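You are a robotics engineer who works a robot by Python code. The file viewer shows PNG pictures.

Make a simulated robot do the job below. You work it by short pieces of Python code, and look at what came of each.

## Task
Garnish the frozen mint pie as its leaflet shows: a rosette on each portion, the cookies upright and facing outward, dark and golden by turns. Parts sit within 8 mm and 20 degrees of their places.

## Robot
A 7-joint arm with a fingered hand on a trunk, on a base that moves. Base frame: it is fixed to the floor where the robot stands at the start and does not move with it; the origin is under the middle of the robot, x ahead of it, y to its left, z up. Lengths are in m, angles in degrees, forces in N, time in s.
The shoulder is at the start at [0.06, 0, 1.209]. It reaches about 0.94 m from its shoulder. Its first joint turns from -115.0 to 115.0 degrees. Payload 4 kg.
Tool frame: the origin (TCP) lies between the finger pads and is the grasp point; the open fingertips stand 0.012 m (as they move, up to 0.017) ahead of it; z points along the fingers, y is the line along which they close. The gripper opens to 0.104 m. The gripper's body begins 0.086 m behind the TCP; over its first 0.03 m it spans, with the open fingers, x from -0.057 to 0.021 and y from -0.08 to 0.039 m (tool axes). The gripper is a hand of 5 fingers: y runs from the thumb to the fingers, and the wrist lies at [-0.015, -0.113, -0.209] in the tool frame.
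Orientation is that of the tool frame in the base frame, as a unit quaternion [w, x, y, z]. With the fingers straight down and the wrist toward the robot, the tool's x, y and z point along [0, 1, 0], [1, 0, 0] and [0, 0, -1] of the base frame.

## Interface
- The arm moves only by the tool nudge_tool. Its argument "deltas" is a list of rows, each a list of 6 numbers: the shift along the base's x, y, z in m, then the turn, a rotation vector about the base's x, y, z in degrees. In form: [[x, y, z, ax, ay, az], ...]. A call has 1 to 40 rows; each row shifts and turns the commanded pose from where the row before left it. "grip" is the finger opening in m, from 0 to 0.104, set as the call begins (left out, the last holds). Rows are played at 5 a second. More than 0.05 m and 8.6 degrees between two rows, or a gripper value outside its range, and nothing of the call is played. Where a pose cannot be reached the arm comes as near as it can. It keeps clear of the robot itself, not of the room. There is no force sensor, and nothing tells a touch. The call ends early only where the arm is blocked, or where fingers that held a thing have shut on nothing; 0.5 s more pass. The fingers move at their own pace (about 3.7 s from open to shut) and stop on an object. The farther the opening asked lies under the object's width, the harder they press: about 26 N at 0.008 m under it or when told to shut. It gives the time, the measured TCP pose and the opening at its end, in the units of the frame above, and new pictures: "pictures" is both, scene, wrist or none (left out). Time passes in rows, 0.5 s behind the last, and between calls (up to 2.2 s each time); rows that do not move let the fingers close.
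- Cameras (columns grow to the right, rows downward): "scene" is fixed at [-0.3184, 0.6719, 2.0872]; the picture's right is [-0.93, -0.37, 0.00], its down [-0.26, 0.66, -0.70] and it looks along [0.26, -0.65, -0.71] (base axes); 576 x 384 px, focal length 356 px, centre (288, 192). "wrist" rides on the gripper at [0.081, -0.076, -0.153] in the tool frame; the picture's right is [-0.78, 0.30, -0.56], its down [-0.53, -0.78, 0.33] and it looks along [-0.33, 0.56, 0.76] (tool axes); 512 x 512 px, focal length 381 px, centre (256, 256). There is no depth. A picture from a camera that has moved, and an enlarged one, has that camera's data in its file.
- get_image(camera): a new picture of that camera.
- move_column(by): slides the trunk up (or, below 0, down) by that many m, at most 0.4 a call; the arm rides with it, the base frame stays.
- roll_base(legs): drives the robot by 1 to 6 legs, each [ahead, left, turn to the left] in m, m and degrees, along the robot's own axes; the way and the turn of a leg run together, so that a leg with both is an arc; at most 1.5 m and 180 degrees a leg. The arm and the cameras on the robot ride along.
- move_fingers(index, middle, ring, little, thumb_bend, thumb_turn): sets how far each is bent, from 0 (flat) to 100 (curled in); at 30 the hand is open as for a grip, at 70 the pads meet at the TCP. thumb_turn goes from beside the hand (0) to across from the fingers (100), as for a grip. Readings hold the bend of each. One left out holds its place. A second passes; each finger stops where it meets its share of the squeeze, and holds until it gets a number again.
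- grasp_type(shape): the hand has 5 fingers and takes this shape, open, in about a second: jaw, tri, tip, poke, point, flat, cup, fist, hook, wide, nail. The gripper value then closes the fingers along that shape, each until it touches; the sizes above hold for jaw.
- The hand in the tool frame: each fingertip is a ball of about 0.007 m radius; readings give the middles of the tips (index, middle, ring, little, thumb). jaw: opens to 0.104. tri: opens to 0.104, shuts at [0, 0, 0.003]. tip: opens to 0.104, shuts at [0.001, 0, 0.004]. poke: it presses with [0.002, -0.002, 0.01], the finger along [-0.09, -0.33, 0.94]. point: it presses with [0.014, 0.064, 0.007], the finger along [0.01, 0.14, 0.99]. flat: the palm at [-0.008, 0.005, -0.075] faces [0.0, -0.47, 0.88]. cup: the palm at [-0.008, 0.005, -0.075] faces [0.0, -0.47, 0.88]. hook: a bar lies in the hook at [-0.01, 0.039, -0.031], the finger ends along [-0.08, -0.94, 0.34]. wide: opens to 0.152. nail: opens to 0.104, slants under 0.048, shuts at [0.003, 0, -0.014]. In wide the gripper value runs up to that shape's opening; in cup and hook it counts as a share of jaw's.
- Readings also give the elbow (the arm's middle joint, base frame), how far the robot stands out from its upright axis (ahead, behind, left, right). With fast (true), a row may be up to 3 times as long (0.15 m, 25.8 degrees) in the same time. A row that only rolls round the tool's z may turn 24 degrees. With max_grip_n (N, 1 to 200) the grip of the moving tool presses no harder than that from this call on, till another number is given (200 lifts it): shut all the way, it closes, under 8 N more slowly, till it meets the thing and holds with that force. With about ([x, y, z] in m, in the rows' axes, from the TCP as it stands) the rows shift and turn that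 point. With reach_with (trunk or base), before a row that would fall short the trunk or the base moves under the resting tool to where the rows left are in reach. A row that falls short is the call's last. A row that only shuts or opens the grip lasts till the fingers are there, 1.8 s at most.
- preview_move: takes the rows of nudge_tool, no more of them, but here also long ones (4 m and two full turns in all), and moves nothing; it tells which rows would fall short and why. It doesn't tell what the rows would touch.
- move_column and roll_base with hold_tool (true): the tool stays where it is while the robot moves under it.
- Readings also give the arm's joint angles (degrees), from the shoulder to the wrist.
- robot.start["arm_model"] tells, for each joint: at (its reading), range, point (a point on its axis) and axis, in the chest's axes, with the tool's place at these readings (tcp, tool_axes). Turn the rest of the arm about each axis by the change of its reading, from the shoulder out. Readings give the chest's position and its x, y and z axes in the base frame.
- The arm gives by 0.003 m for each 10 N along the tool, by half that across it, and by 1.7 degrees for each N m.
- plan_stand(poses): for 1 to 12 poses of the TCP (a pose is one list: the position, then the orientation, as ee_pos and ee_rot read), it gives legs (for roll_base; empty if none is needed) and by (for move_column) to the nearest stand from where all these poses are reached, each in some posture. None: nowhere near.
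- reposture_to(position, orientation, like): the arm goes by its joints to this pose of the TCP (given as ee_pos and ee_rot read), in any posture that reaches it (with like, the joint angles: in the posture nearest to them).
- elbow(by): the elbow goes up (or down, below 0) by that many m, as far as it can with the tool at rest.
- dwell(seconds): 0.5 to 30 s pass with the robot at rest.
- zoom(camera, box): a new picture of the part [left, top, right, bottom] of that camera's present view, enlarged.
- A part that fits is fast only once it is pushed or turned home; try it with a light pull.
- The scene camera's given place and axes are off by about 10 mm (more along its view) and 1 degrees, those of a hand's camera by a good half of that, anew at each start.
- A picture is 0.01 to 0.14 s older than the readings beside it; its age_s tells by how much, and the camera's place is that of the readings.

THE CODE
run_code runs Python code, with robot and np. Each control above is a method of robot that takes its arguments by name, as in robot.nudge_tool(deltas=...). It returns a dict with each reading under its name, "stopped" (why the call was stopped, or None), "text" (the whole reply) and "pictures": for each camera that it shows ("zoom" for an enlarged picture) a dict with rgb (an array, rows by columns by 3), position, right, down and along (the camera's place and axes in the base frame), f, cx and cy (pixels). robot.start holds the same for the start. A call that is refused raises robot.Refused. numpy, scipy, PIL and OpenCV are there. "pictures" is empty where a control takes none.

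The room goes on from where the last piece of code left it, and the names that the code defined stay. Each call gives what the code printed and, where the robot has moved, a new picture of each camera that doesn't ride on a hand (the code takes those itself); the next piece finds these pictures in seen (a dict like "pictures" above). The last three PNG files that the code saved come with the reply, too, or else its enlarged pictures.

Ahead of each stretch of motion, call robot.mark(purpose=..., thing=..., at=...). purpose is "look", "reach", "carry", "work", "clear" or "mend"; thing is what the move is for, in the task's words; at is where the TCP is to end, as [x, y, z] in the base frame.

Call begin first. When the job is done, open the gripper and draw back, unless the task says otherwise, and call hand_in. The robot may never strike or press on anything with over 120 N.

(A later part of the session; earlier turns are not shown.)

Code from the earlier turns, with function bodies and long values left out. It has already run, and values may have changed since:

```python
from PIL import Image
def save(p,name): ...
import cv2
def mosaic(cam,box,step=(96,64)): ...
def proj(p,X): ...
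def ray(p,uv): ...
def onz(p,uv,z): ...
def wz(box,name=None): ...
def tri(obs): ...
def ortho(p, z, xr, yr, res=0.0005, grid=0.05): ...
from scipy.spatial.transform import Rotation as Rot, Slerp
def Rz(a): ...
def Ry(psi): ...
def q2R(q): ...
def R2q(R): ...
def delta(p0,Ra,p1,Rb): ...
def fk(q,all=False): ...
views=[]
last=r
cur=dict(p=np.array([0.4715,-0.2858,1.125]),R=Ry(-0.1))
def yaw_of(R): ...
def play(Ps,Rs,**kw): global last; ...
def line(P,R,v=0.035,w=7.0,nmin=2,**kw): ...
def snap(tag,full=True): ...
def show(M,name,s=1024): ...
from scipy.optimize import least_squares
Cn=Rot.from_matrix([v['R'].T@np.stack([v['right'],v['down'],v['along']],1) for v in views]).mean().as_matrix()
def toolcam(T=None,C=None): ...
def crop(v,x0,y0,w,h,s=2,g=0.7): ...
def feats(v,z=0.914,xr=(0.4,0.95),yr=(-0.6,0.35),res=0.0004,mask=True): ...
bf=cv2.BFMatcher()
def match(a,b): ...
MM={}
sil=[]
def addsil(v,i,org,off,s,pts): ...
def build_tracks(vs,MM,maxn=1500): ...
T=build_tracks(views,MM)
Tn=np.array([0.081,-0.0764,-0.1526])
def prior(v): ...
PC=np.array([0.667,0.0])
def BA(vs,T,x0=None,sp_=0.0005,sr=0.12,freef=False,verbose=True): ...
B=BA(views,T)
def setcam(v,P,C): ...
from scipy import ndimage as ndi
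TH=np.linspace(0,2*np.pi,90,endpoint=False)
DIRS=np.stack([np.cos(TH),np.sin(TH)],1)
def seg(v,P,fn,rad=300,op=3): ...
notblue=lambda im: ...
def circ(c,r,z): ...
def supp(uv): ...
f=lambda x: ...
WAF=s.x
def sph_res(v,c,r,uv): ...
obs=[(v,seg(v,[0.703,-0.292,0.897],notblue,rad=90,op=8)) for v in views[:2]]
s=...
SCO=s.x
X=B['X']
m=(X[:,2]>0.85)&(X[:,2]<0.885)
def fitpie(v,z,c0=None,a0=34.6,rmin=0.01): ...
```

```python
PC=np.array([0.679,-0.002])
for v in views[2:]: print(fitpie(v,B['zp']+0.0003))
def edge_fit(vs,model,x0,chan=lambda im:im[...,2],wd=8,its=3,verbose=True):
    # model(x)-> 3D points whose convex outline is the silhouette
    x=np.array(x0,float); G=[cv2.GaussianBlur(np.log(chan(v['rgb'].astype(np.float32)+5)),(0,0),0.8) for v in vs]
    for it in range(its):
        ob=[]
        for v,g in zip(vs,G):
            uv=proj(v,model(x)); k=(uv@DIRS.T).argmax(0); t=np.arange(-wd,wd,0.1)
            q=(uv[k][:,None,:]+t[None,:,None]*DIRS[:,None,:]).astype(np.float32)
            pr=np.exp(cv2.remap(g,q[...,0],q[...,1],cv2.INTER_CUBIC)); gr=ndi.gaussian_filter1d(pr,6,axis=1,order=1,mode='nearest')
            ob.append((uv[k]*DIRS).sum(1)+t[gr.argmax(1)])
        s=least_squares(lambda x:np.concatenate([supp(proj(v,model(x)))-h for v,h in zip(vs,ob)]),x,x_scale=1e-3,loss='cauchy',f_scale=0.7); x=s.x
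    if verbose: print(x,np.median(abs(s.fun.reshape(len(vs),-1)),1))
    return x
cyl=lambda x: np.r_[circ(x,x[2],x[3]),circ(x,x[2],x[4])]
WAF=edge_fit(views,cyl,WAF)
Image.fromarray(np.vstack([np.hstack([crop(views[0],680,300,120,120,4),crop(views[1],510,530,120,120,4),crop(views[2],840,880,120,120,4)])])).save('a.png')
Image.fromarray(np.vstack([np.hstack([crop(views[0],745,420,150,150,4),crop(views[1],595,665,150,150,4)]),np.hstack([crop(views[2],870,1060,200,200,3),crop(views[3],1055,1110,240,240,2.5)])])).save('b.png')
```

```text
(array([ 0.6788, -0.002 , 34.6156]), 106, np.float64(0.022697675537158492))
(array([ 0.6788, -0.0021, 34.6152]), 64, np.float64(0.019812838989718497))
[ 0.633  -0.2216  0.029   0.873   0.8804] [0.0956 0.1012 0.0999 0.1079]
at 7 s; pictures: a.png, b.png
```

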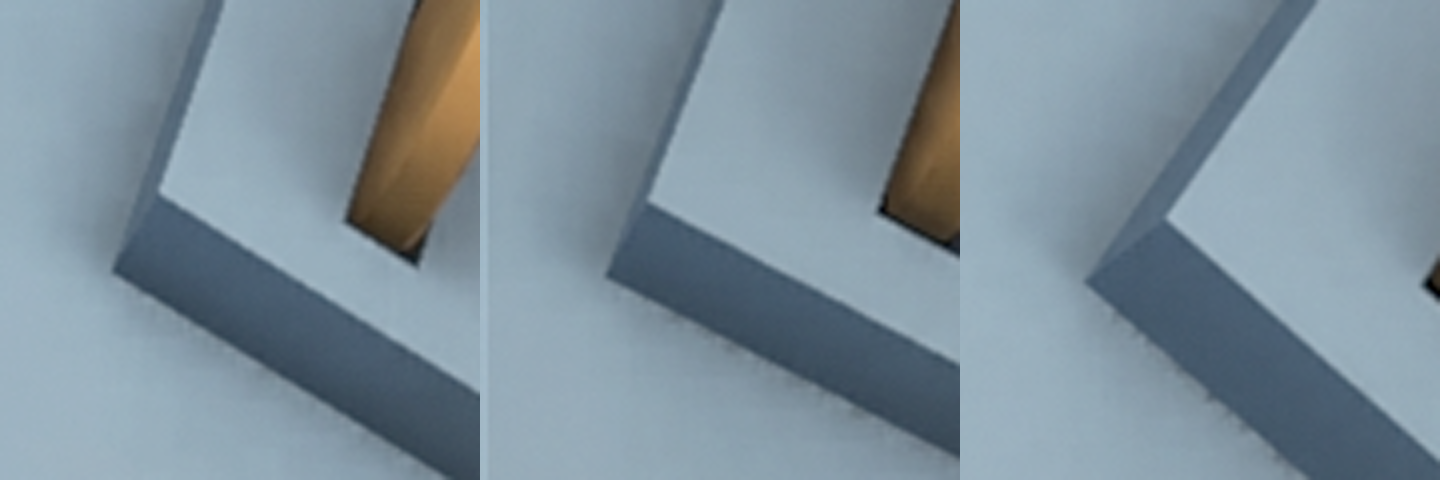

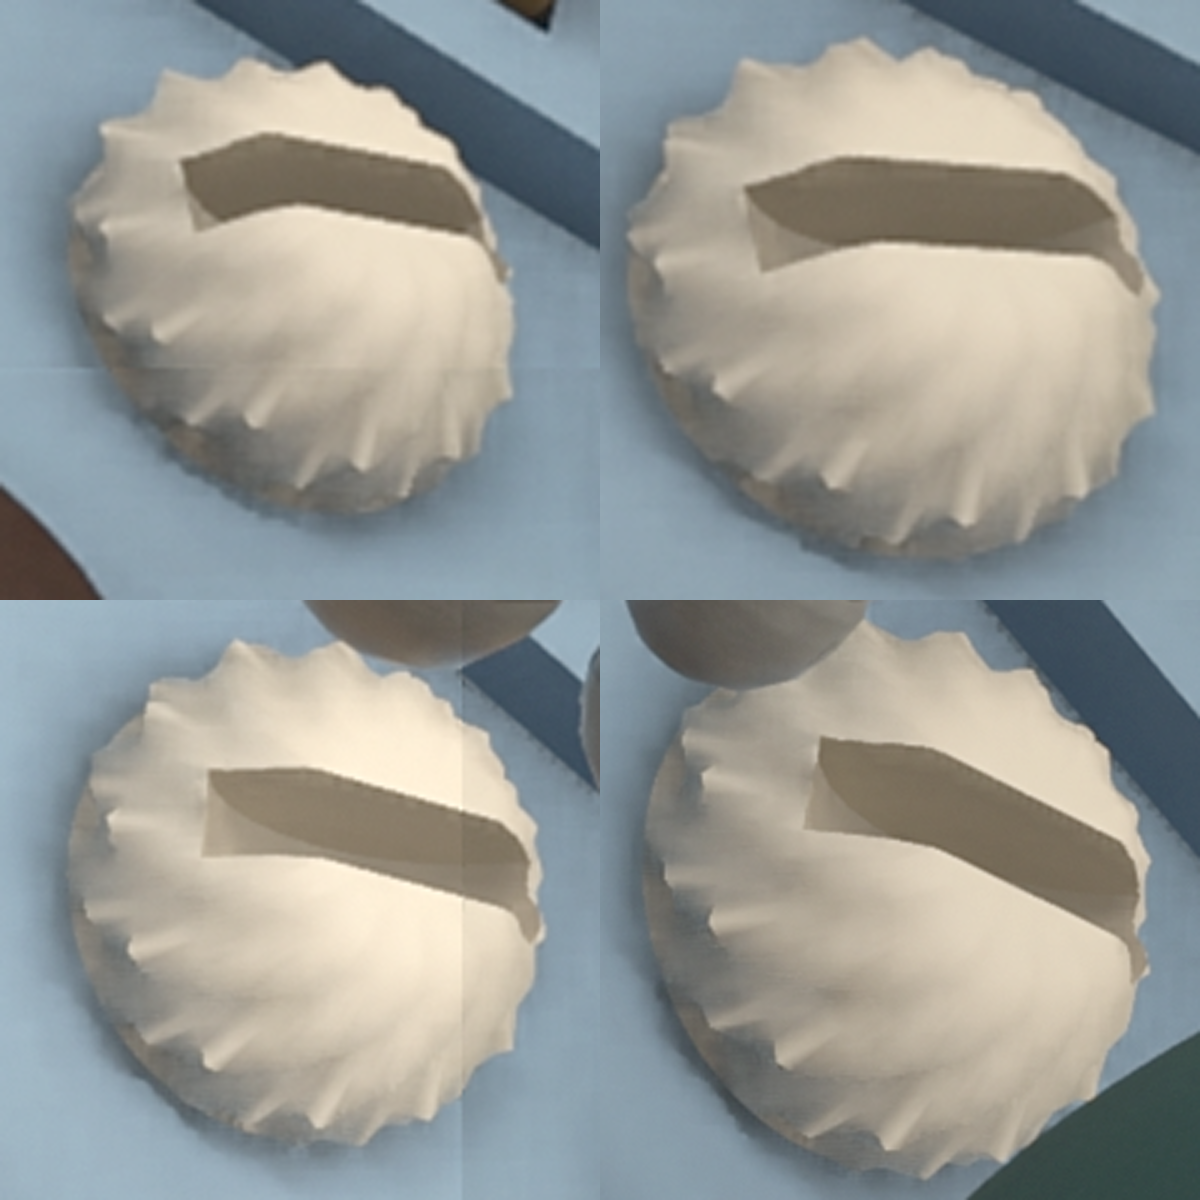

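```python
def U(pt,org,off,s): return (np.array(pt,float)-off)/s-0.5+org
fr=[((680,300),(0,0),4),((510,530),(480,0),4),((840,880),(960,0),4)]
for n,pts in [('rack bottom',[(112,270),(606,275),(1085,281)]),('rack top',[(159,193),(649,202),(1165,217)])]:
    print(n,*tri([(v,U(p,*f)) for v,p,f in zip(views,pts,fr)]))
fr=[((745,420),(0,0),4),((595,665),(600,0),4),((870,1060),(0,600),3),((1055,1110),(600,600),2.5)]
GP={}
for n,pts in [('end a',[(181,161),(744,187),(207,770),(821,737)]),('end b',[(196,233),(762,273),(202,857),(804,829)]),('top a',[(268,133),(842,156),(308,768),(932,748)]),('top b',[(297,205),(878,241),(314,856),(932,848)]),('top a2',[(446,168),(1070,174),(502,820),(1122,840)]),('top b2',[(472,236),(1100,255),(510,907),(1122,940)]),('end b2',[(506,283),(1142,295),(536,942),(1139,984)]),('spike',[(158,340),(718,392),(132,953),(713,932)]),('spike2',[(254,426),(833,487),(209,1068),(782,1066)]),('spike3',[(110,329),(665,370),(89,917),(667,875)])]:
    X,rr=tri([(v,U(p,*f)) for v,p,f in zip(views,pts,fr)]); GP[n]=X; print(n,X,rr)
cG=(GP['end a']+GP['end b2'])/2; print(cG)
for n in GP: print(n,np.linalg.norm((GP[n]-cG)[:2]),GP[n][2]-0.8727)
for v,p,f in zip(views,[(130,400),(700,440),(100,980),(670,970)],fr):
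    print([np.linalg.norm((onz(v,U(p,*f),z)-cG)[:2]).round(4) for z in (0.8727,0.875,0.878)])
```

```text
rack bottom [ 0.7281 -0.1801  0.8727] [0.     0.0001 0.0001]
rack top [ 0.7284 -0.1801  0.8829] [0.     0.0001 0.0001]
end a [ 0.7003 -0.2208  0.8873] [0.0002 0.     0.0002 0.0001]
end b [ 0.6946 -0.2253  0.8871] [0.     0.0001 0.0001 0.0001]
top a [ 0.7038 -0.2254  0.8932] [0.0002 0.0001 0.0001 0.0001]
top b [ 0.6988 -0.2309  0.8932] [0.0001 0.0002 0.0003 0.0001]
top a2 [ 0.7165 -0.2405  0.8918] [0.0001 0.0002 0.0001 0.0001]
top b2 [ 0.7104 -0.2457  0.8929] [0.0003 0.0002 0.0001 0.0003]
end b2 [ 0.7138 -0.2507  0.888 ] [0.0001 0.0001 0.0001 0.    ]
spike [ 0.6871 -0.2278  0.8812] [0.     0.0002 0.0002 0.0003]
spike2 [ 0.6854 -0.2386  0.8817] [0.     0.0001 0.0001 0.0001]
spike3 [ 0.6899 -0.2238  0.876 ] [0.0002 0.0002 0.0002 0.0003]
[ 0.7071 -0.2357  0.8877]
end a 0.016404711753162226 0.014631935965813692
end b 0.01627280005036455 0.014369460727916672
top a 0.010785489334890814 0.020497645246862817
top b 0.009589579237251592 0.020483502452259383
top a2 0.010597234105207541 0.019147235982268862
top b2 0.010493746010623953 0.020183581101086312
end b2 0.016404711753162157 0.015280172518038926
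spike 0.021448563731234833 0.008481293081555985
spike2 0.021833008902885087 0.009003185806116587
spike3 0.020881267143059216 0.0033188215418881173
[np.float64(0.0206), np.float64(0.0229), np.float64(0.0259)]
[np.float64(0.0198), np.float64(0.0214), np.float64(0.0234)]
[np.float64(0.0196), np.float64(0.0211), np.float64(0.0231)]
[np.float64(0.0196), np.float64(0.0215), np.float64(0.0238)]
at 7 s; pictures: none, as the robot has not moved
```

```python
ZM=0.8727; ZP=B['zp']
sc0=seen['scene']
def sz(P,w=72,name=None,n=3,g=0.7,s=2):
    c=proj(sc0,P); h=w*2//3; x0,y0=int(c[0]-w/2),int(c[1]-h/2)
    acc=[]
    for i in range(n):
        p=robot.zoom(camera='scene',box=[x0,y0,x0+w,y0+h])['pictures']['zoom']; acc.append(p['rgb'])
    p=dict(p); p['rgb']=np.mean(acc,0).astype(np.uint8); p['cx']-=0.5;p['cy']-=0.5
    if name: Image.fromarray(crop(p,0,0,576,384,s,g)).save(name)
    return p
p=sz(cur['p']+[0,0,0.02],72,'a.png')
Image.fromarray(crop(views[3],700,1550,600,400,2)).save('b.png')
```

```text
at 7 s; pictures: a.png, b.png
```

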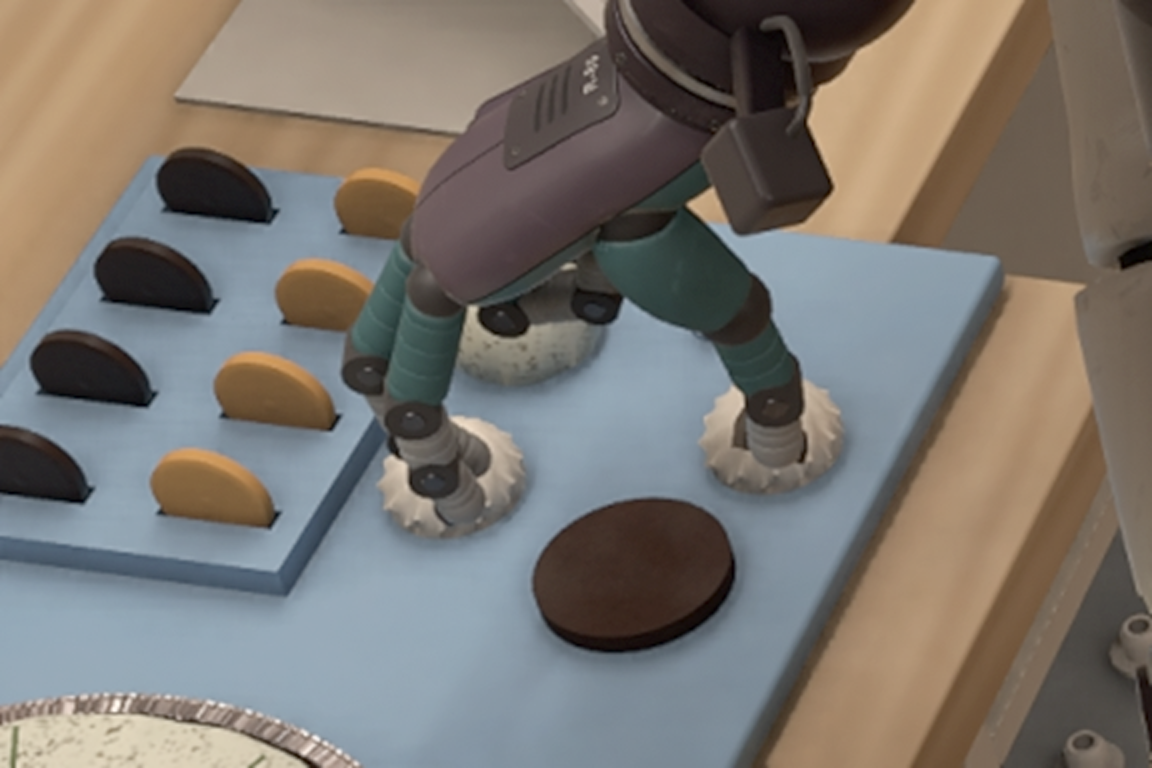

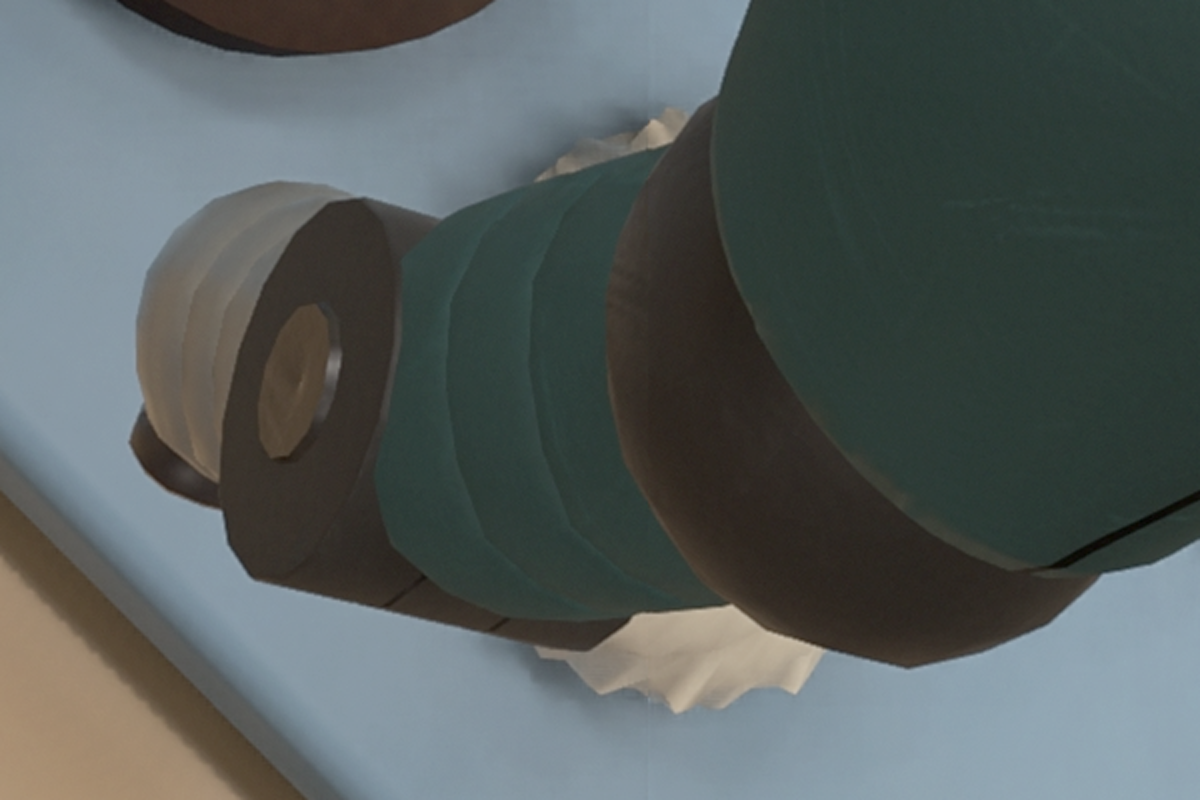

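```python
def makemap():
    global MAP
    D=[];X=[]
    for k,g in enumerate(T):
        if np.linalg.norm(B['X'][k][:2]-PC)>0.092 and len(g)>=3:
            for i,a in g[:2]: D.append(BV[i]['F'][1][a]);X.append(B['X'][k])
    maps=[(np.array(D),np.array(X))]
    for v in BV:
        P=onz(v,v['F'][0],B['zp']); m=np.linalg.norm(P[:,:2]-PC,axis=1)<0.09
        if m.sum()>20: maps.append((v['F'][1][m],P[m]))
    MAP=maps
BV=list(views); makemap()
def locate(v,verbose=True):
    prior(v); Rt=v['C0']@Cn.T; P=v['p0']+Rt@B['dT']; C=Rt@B['dC']@Cn; setcam(v,P,C)
    Tc=Tn+B['dT']; p0=P-Rt@Tc
    if 'F' not in v: v['F']=feats(v)
    uv=[];X=[]
    if len(v['F'][1])>2:
      for D,Xm in MAP:
        for m in bf.match(v['F'][1],D):
            if m.distance<220: uv.append(v['F'][0][m.queryIdx]);X.append(Xm[m.trainIdx])
    uv=np.array(uv).reshape(-1,2);X=np.array(X).reshape(-1,3); ok=np.linalg.norm(proj(v,X)-uv,axis=1)<25; uv=uv[ok];X=X[ok]
    def put(x):
        R=Rot.from_rotvec(np.radians(x[3:])).as_matrix()@Rt; p=p0+x[:3]*1e-3; setcam(v,p+R@Tc,R@B['dC']@Cn); return p,R
    def f(x,s):
        put(x); e=proj(v,X)-uv; en=np.linalg.norm(e,axis=1,keepdims=True)+1e-9
        return np.r_[(e*np.sqrt(np.log1p(en**2/s**2))*0.5/en).ravel(),x[:3]/0.6,x[3:]/0.12]
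    x=np.zeros(6)
    if len(uv)>=15:
        for s_ in (5,0.7): x=least_squares(f,x,args=(s_,)).x
    p,R=put(x); v['tp']=p; v['tR']=R
    en=np.linalg.norm(proj(v,X)-uv,axis=1)
    if verbose: print('loc',v['tag'],'inl',(en<1).sum(),'/',len(en),'corr',x.round(2),'tcp',p,'vs cmd',((p-v['cp'])*1e3).round(1),np.degrees(Rot.from_matrix(R@v['cR'].T).as_rotvec()).round(2))
    return v
def look(tag,name='a.png',s=1024):
    v=locate(snap(tag))
    if name: show(v,name,s)
    return v
locate(views[2]);locate(views[3])
robot.mark(purpose='reach',thing='chocolate wafer',at=[0.633,-0.222,0.885])
Z=[0.0]*6
play([[0.624,-0.2175,0.932],[0.631,-0.221,0.917],[0.6332,-0.2222,0.901],[0.6332,-0.2222,0.890],[0.6332,-0.2222,0.8855]],[Ry(30)]*5)
V=look('wafer_down'); print(last['fingertips'])
```

```text
loc way1 inl 4071 / 4146 corr [-0.27 -0.2  -0.26 -0.01 -0.03 -0.02] tcp [ 0.5837 -0.2196  1.0291] vs cmd [-1.3  0.4 -0.9] [ 0.22 -0.05  0.06]
loc wafer_pre inl 3439 / 3549 corr [ 0.35  0.05  0.51 -0.03 -0.02  0.  ] tcp [ 0.6178 -0.2158  0.9388] vs cmd [-1.2 -0.8 -1.2] [ 0.05  0.26 -0.09]
t 8.1 n 5 cmd [ 0.6332 -0.2222  0.8855] yaw 30.0 err mm [ 0.2 -0.3 -0.3] deg [ 0.13  0.45 -0.  ] w 0.0737 stop None q [51.6, 57.4, 15.2, 95.8, 54.9, 27.9, -123.5]
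loc wafer_down inl 940 / 1016 corr [-0.06 -0.18 -0.74 -0.07 -0.08 -0.07] tcp [ 0.6331 -0.2228  0.8844] vs cmd [-0.1 -0.6 -1.1] [ 0.09  0.27 -0.14]
[[0.0096, 0.0439, 0.0039], [-0.0085, 0.0438, 0.0042], [-0.025, -0.0064, -0.056], [-0.0353, -0.0086, -0.0623], [0.0005, -0.0451, 0.0027]]
at 8 s; pictures: scene, a.png
```

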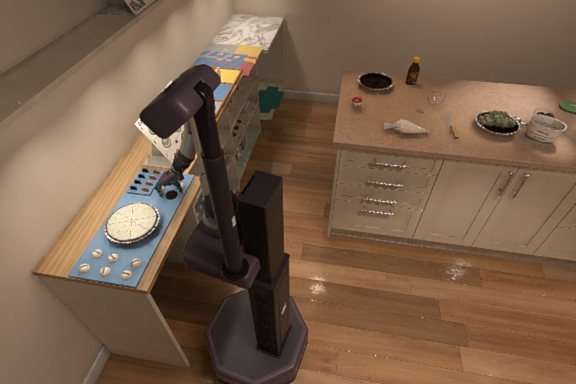

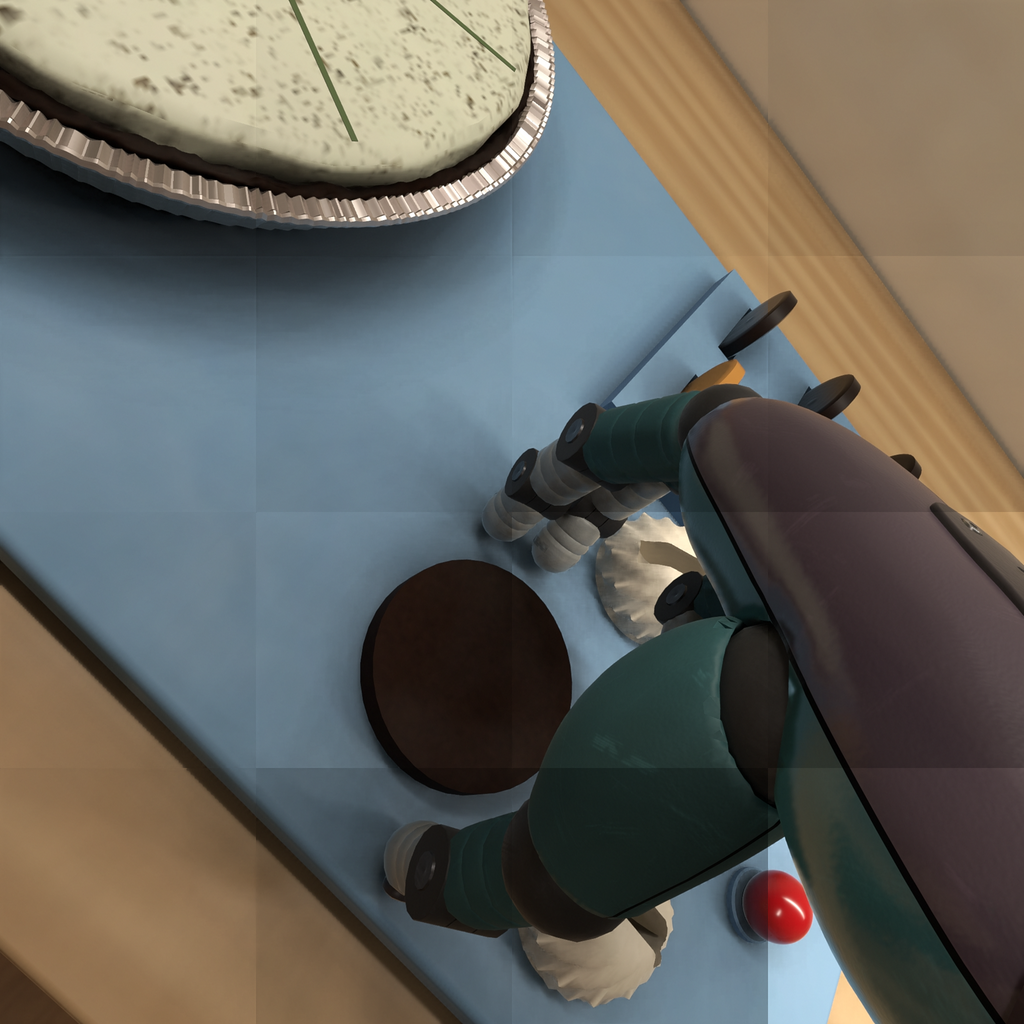

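```python
def grip(w,n=1,**kw):
    r=play([cur['p']]*n,[cur['R']]*n,grip=w,**kw); print(np.array(r['fingertips'])[[0,1,4]].tolist()); return r
grip(0.046,max_grip_n=8)
V=look('wafer_grip')
```

```text
t 9.4 n 1 cmd [ 0.6332 -0.2222  0.8855] yaw 30.0 err mm [ 0.3 -0.3 -0.2] deg [ 0.07  0.36 -0.  ] w 0.0518 stop None q [51.6, 57.4, 15.2, 95.8, 54.9, 27.8, -123.5]
[[0.0094, 0.0326, 0.0045], [-0.0093, 0.0328, 0.0043], [0.0003, -0.0341, 0.0036]]
loc wafer_grip inl 915 / 993 corr [-0.19 -0.17 -0.77 -0.06 -0.04 -0.07] tcp [ 0.6331 -0.2228  0.8845] vs cmd [-0.1 -0.6 -1. ] [ 0.04  0.25 -0.14]
at 9 s; pictures: scene, a.png
```

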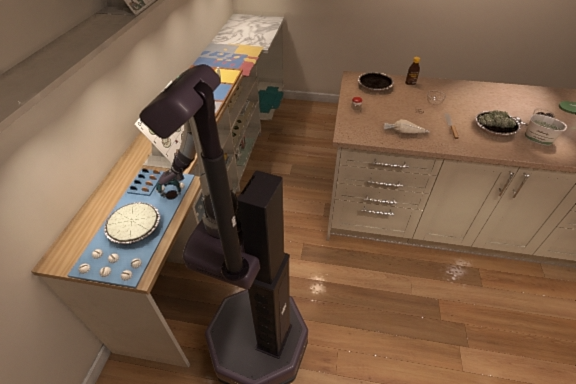

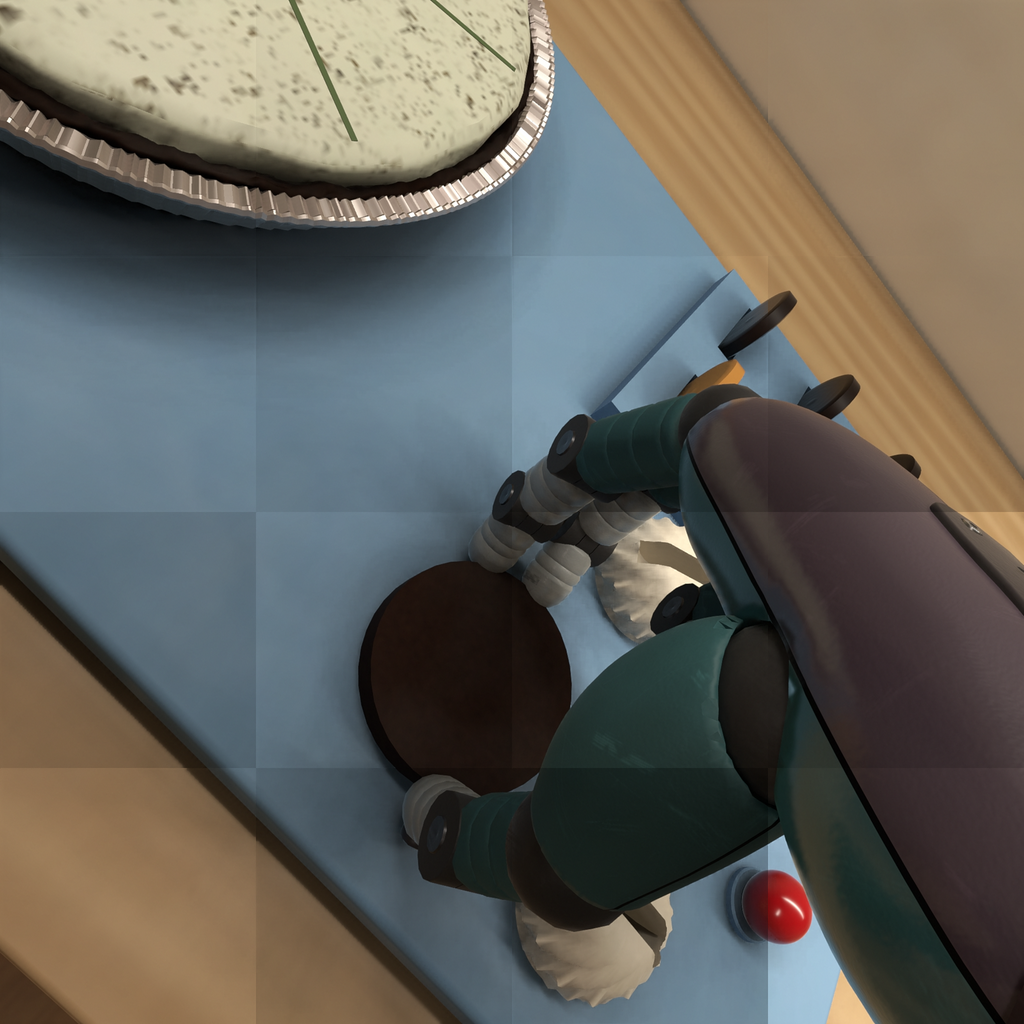

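```python
def arc_path(P1,R1,top,up=0.02,down=0.015,v=0.04,w=7.8,v0=0.006,v1=0.005,acc=0.010,P0=None,Ra=None):
    P0=cur['p'] if P0 is None else np.array(P0,float); Ra=cur['R'] if Ra is None else Ra; P1=np.array(P1,float)
    A=np.r_[P0[:2],top];Bq=np.r_[P1[:2],top]; L=np.linalg.norm(Bq-A); e=(Bq-A)/max(L,1e-6); c=min(L/2,0.07)
    a0=np.r_[P0[:2],min(P0[2]+up,top)]; b1=np.r_[P1[:2],min(P1[2]+down,top)]
    t=np.linspace(0,1,60)[:,None]
    bez=lambda a,b,c:(1-t)**2*a+2*t*(1-t)*b+t**2*c
    pts=np.vstack([P0+(a0-P0)*t,bez(a0,A,A+c*e),(A+c*e)+((Bq-c*e)-(A+c*e))*t,bez(Bq-c*e,Bq,b1),b1+(P1-b1)*t])
    s=np.r_[0,np.cumsum(np.linalg.norm(np.diff(pts,axis=0),axis=1)+1e-9)]
    ss=np.linspace(0,s[-1],600); P=np.stack([np.interp(ss,s,pts[:,i]) for i in range(3)],1)
    u=np.clip((ss-s[59])/(s[240]-s[59]),0,1); u=0.6*u+0.4*(u*u*(3-2*u))
    rv=Rot.from_matrix(R1@Ra.T).as_rotvec(); ang=np.degrees(np.linalg.norm(rv))
    ds=ss[1]; vm=np.minimum(v,w/(np.gradient(u*ang,ds)+1e-6)); vm[0]=v0; vm[-1]=v1
    for i in range(1,600): vm[i]=min(vm[i],np.sqrt(vm[i-1]**2+2*acc*ds*(0.5 if ss[i]<s[59] else 1)))
    for i in range(598,-1,-1): vm[i]=min(vm[i],np.sqrt(vm[i+1]**2+2*acc*ds*(0.5 if ss[i]>s[240] else 1)))
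    tt=np.r_[0,np.cumsum(ds/(0.5*(vm[1:]+vm[:-1])))]; n=int(np.ceil(tt[-1])); k=np.arange(1,n+1)/n*tt[-1]
    Ps=np.stack([np.interp(k,tt,P[:,i]) for i in range(3)],1); us=np.interp(k,tt,u)
    return list(Ps),[Rot.from_rotvec(rv*a).as_matrix()@Ra for a in us]
def arc(P1,R1,top,up=0.02,down=0.015,v=0.04,v0=0.005,v1=0.004,**kw):
    Ps,Rs=arc_path(P1,R1,top,up,down,v,v0=v0,v1=v1); return play(Ps,Rs,**kw)
robot.mark(purpose='carry',thing='chocolate wafer',at=[0.679,-0.002,0.926])
arc([0.679,-0.002,0.942],Ry(5),0.965,up=0.03,down=0.005,v=0.035,v0=0.003)
V=look('wafer_over'); print(last['fingertips'])
```

```text
t 12.5 n 13 cmd [ 0.679 -0.002  0.942] yaw 5.0 err mm [ 0.7 -1.  -1. ] deg [-0.09  0.24  0.27] w 0.051 stop None q [49.1, 61.4, 56.0, 114.2, 56.4, -32.5, -95.2]
loc wafer_over inl 193 / 210 corr [ 2.05 -0.2   0.47 -0.02 -0.03 -0.07] tcp [ 0.6808 -0.0032  0.9413] vs cmd [ 1.8 -1.2 -0.7] [0.01 0.13 0.16]
[[0.0094, 0.0326, 0.0045], [-0.0093, 0.0328, 0.0043], [-0.0256, -0.005, -0.065], [-0.0367, -0.0058, -0.0698], [0.0003, -0.0341, 0.0036]]
at 12 s; pictures: scene, a.png
```

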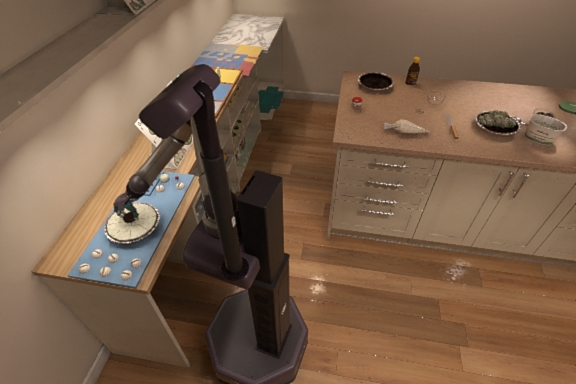

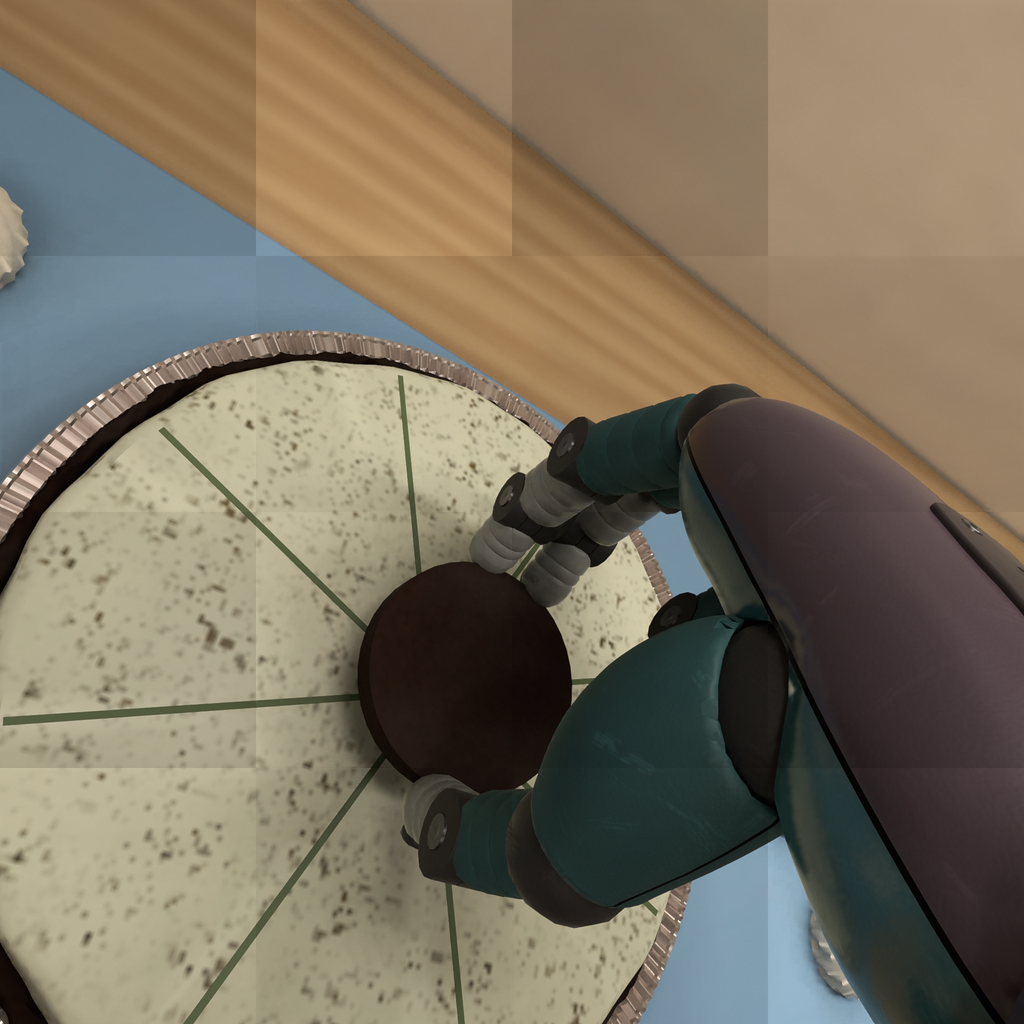

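```python
import time
MC={}
def rebundle(vs,maxT=2500):
    global BV,T,B,ZP
    BV=list(vs); MM={}
    for i in range(len(BV)):
        for j in range(i+1,len(BV)):
            k=(BV[i]['tag'],BV[j]['tag'])
            if k not in MC: MC[k]=match(BV[i],BV[j])
            MM[i,j]=MC[k]
    T=build_tracks(BV,MM)
    if len(T)>maxT: T=[T[i] for i in np.random.RandomState(0).choice(len(T),maxT,replace=False)]
    B=BA(BV,T,x0=B['x'][:10])
    for v,P,C in zip(BV,B['P'],B['C']): setcam(v,P,C)
    ZP=B['zp']; makemap()
t0=time.time(); rebundle(views[:5]+[views[6]]); print(time.time()-t0)
locate(V)
WAF=edge_fit(views[:4],cyl,WAF)
for v in (views[2],V): print(fitpie(v,ZP+0.0003))
x=edge_fit([V],lambda x:cyl([x[0],x[1],WAF[2],x[2],x[2]+WAF[4]-WAF[3]]),[V['tp'][0],V['tp'][1]+0.001,V['tp'][2]-0.0115],wd=14)
print(x-V['tp'])
```

```text
x [ 0.2874  5.33   -6.1994  0.1434 -0.2909  0.5199 -0.389   0.798   0.      0.    ] 
sd [0.3567 0.2665 0.4704 0.0708 0.0987 0.0954 0.1475 0.1771 0.001  0.001 ] 
med px 0.07128838619536301 sil 0.3574153714877988 plane [-0.      0.      0.9135] cost 158.62362810379315
[[-0.1613  0.132  -0.0691  0.0351  0.0593  0.0504]
 [ 0.4821 -0.3839 -0.1121 -0.0501  0.0122  0.0896]
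 [-0.5883  0.0799 -0.1663 -0.013   0.0007  0.0206]
 [ 0.0311  0.2401  0.7447 -0.016   0.027   0.0473]
 [-0.454   0.0828 -0.4947 -0.0074  0.0063 -0.018 ]
 [ 0.6902 -0.1491  0.0971 -0.0195 -0.0897 -0.023 ]]
7.390399217605591
loc wafer_over inl 1374 / 1391 corr [ 0.9  -0.24  0.25 -0.01 -0.09 -0.02] tcp [ 0.6797 -0.0032  0.9411] vs cmd [ 0.7 -1.2 -0.9] [0.02 0.07 0.21]
[ 0.6326 -0.2214  0.0289  0.8735  0.8809] [0.0976 0.1027 0.0999 0.1033]
(array([ 0.6776, -0.002 , 34.8186]), 106, np.float64(0.024729264994898383))
(array([ 0.6776, -0.0018, 34.8044]), 56, np.float64(0.015698391335635033))
[ 0.6791 -0.002   0.93  ] [1.2504]
[-0.0006  0.0013 -0.0111]
at 12 s; pictures: none, as the robot has not moved
```

```python
PC=np.array([0.6776,-0.002]); PA=34.8; ZM=0.8731
def down(P,R=None,fr=(0.4,0.75,0.93,1.0),**kw):
    P=np.array(P,float); R=cur['R'] if R is None else R; d=P-cur['p']; rv=Rot.from_matrix(R@cur['R'].T).as_rotvec()
    hs=[min(1,f/0.6) for f in fr]
    return play([cur['p']+d*[h,h,f] for f,h in zip(fr,hs)],[Rot.from_rotvec(rv*h).as_matrix()@cur['R'] for h in hs],**kw)
down([0.6776,-0.002,0.9257])
V=look('wafer_set',None)
robot.mark(purpose='clear',thing='chocolate wafer',at=[0.678,-0.002,0.97])
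grip(0.066)
V=look('wafer_rel','a.png')
```

```text
t 13.6 n 4 cmd [ 0.6776 -0.002   0.9257] yaw 5.0 err mm [-0.8 -1.   0.3] deg [-0.08  0.08  0.27] w 0.051 stop None q [49.0, 64.0, 55.2, 114.3, 52.3, -33.6, -93.0]
loc wafer_set inl 662 / 718 corr [ 0.65 -0.24 -0.67  0.01 -0.03  0.04] tcp [ 0.6767 -0.0027  0.9255] vs cmd [-0.9 -0.7 -0.2] [-0.01  0.06  0.3 ]
t 15.1 n 1 cmd [ 0.6776 -0.002   0.9257] yaw 5.0 err mm [-0.8 -0.9 -0.2] deg [-0.08  0.08  0.27] w 0.0684 stop None q [49.0, 64.1, 55.1, 114.3, 52.2, -33.6, -92.9]
[[0.0094, 0.0397, 0.0036], [-0.0091, 0.0402, 0.0044], [0.0, -0.0415, 0.0028]]
loc wafer_rel inl 740 / 807 corr [ 0.68 -0.29 -0.73  0.01 -0.03  0.04] tcp [ 0.6767 -0.0027  0.925 ] vs cmd [-0.9 -0.7 -0.7] [-0.    0.06  0.3 ]
at 15 s; pictures: scene, a.png
```

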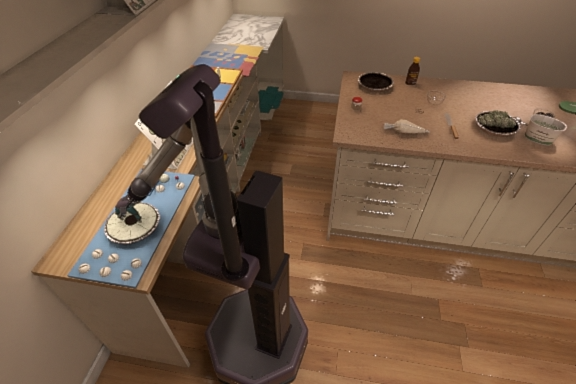

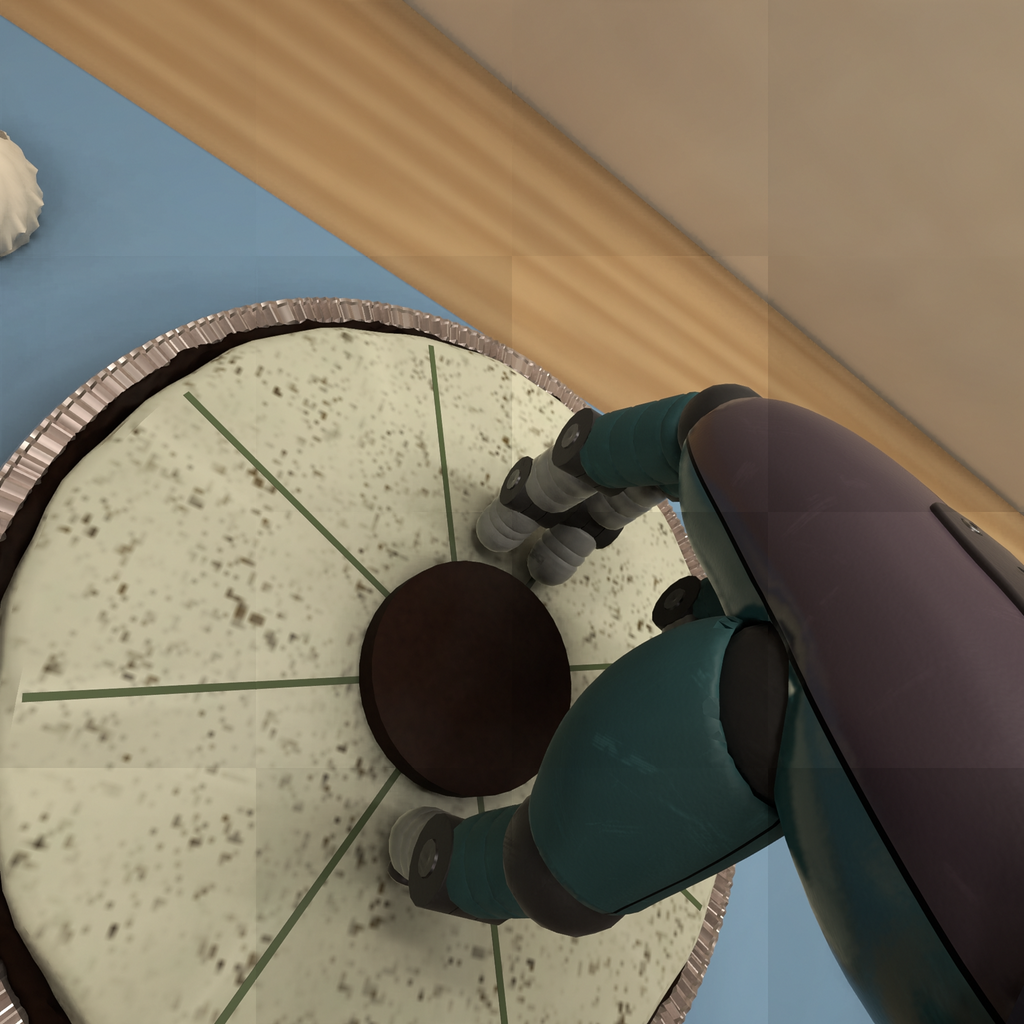

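```python
robot.mark(purpose='reach',thing='mint scoop',at=[0.724,-0.300,0.892])
arc([0.723,-0.299,0.945],Ry(-60),0.97,up=0.02,down=0.005)
V=look('scoop_pre')
rebundle(BV+[V]); locate(V)
def gridfree(v,z,c,h=0.05,res=0.0002,g=0.01): return ortho(v,z,(c[0]-h,c[0]+h),(c[1]-h,c[1]+h),res,g)
p=sz(cur['p'],96,'b.png')
```

```text
t 18.4 n 14 cmd [ 0.723 -0.299  0.945] yaw -60.0 err mm [ 2.8 -0.8  0.5] deg [ 0.03 -0.11  0.13] w 0.0684 stop None q [55.0, 64.4, 47.3, 86.8, 78.0, -50.4, -80.2]
loc scoop_pre inl 0 / 0 corr [0. 0. 0. 0. 0. 0.] tcp [ 0.7253 -0.2997  0.9451] vs cmd [ 2.3 -0.7  0.1] [ 0.01 -0.05  0.14]
x [ 0.2702  5.3258 -6.1786  0.1444 -0.2957  0.5106 -0.3878  0.7827  0.      0.    ] 
sd [0.3548 0.2653 0.4666 0.0708 0.0998 0.0934 0.1475 0.1751 0.001  0.001 ] 
med px 0.07133977871460023 sil 0.3582612362174388 plane [0.     0.     0.9134] cost 160.5819115804812
[[-0.191   0.092  -0.0506  0.0332  0.0541  0.0464]
 [ 0.4694 -0.3779 -0.097  -0.0582  0.0027  0.0874]
 [-0.5696  0.0775 -0.1452 -0.0199 -0.0034  0.0176]
 [ 0.0699  0.2079  0.7512 -0.0207  0.0266  0.0443]
 [-0.4068  0.0411 -0.5039 -0.0115  0.0066 -0.0213]
 [ 0.7199 -0.1366  0.0838 -0.0172 -0.0919 -0.0227]
 [-0.0921  0.0962 -0.0381  0.0242  0.0187 -0.0092]]
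loc scoop_pre inl 0 / 2 corr [0. 0. 0. 0. 0. 0.] tcp [ 0.7253 -0.2997  0.9451] vs cmd [ 2.3 -0.7  0.1] [ 0.01 -0.05  0.14]
at 18 s; pictures: scene, a.png, b.png
```

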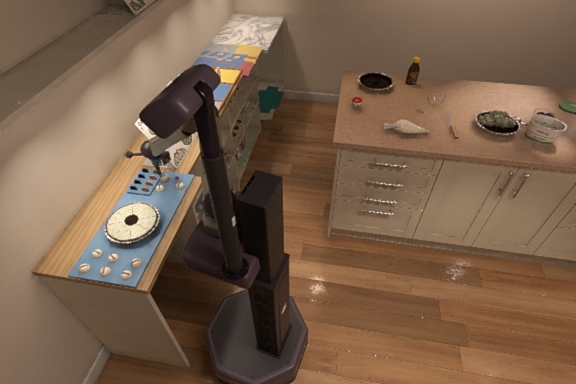

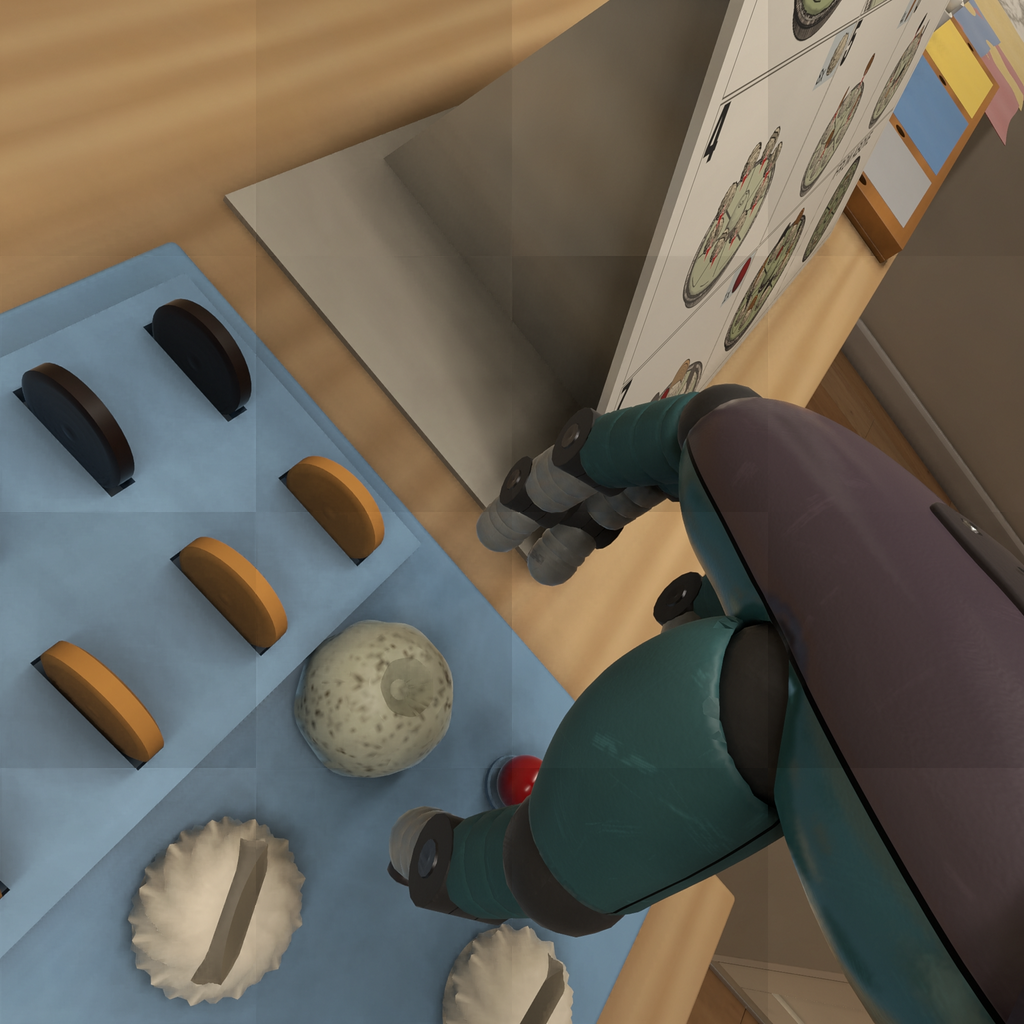

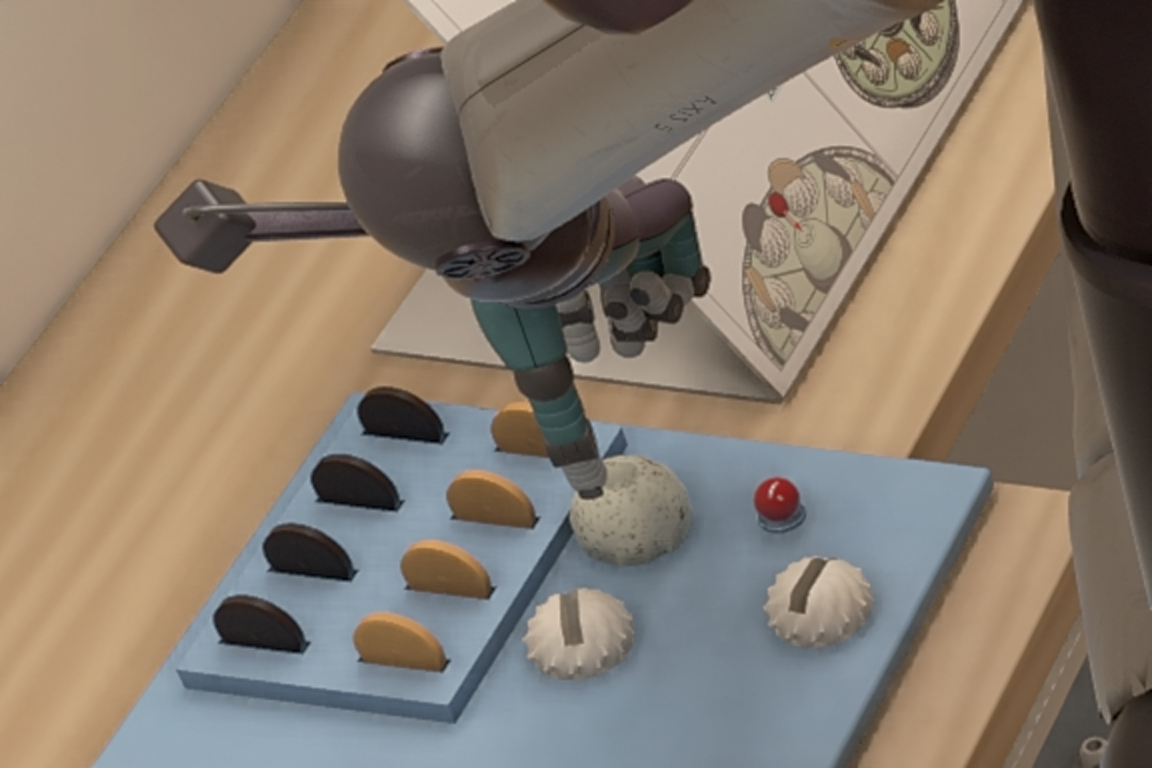

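```python
SP=np.array([[np.cos(a)*np.cos(b),np.sin(a)*np.cos(b),np.sin(b)] for a in np.linspace(0,2*np.pi,48,endpoint=False) for b in np.linspace(-1.55,1.55,25)])
def scoopm(x):
    P=x[:3]+x[3]*SP; P[:,2]=np.clip(P[:,2],ZM,x[2]+0.92*x[3]); return P
rb=lambda im:100*im[...,2]/im[...,0]
x1=edge_fit(views[:2],scoopm,SCO,chan=rb,wd=10)
x2=edge_fit(views[:2]+[V],scoopm,SCO,chan=rb,wd=12)
x3=edge_fit([V],lambda x:scoopm(np.r_[x,x1[3]]),x1[:3],chan=rb,wd=14)
x3=edge_fit([V],lambda x:scoopm(np.r_[x,x1[2:]]),x1[:2],chan=rb,wd=14)
Image.fromarray(np.hstack([gridfree(v,0.8833,(0.75,-0.29),0.07) for v in (views[1],V)])).save('a.png')
Image.fromarray(np.hstack([gridfree(v,0.906,(0.724,-0.3),0.03,0.00012) for v in (views[0],views[1],V)])).save('b.png')
print(robot.get_image(camera='wrist')['pictures']['wrist']['position'],V['pr'])
```

```text
[ 0.7247 -0.2998  0.8839  0.0237] [0.5852 0.8689]
[ 0.7267 -0.3003  0.8817  0.024 ] [0.8063 0.7746 4.5204]
[ 0.7276 -0.3004  0.8813] [2.3899]
[ 0.7283 -0.2986] [2.3524]
[ 0.7563 -0.1928  1.0974] [ 0.7563 -0.1928  1.0974]
at 18 s; pictures: a.png, b.png
```

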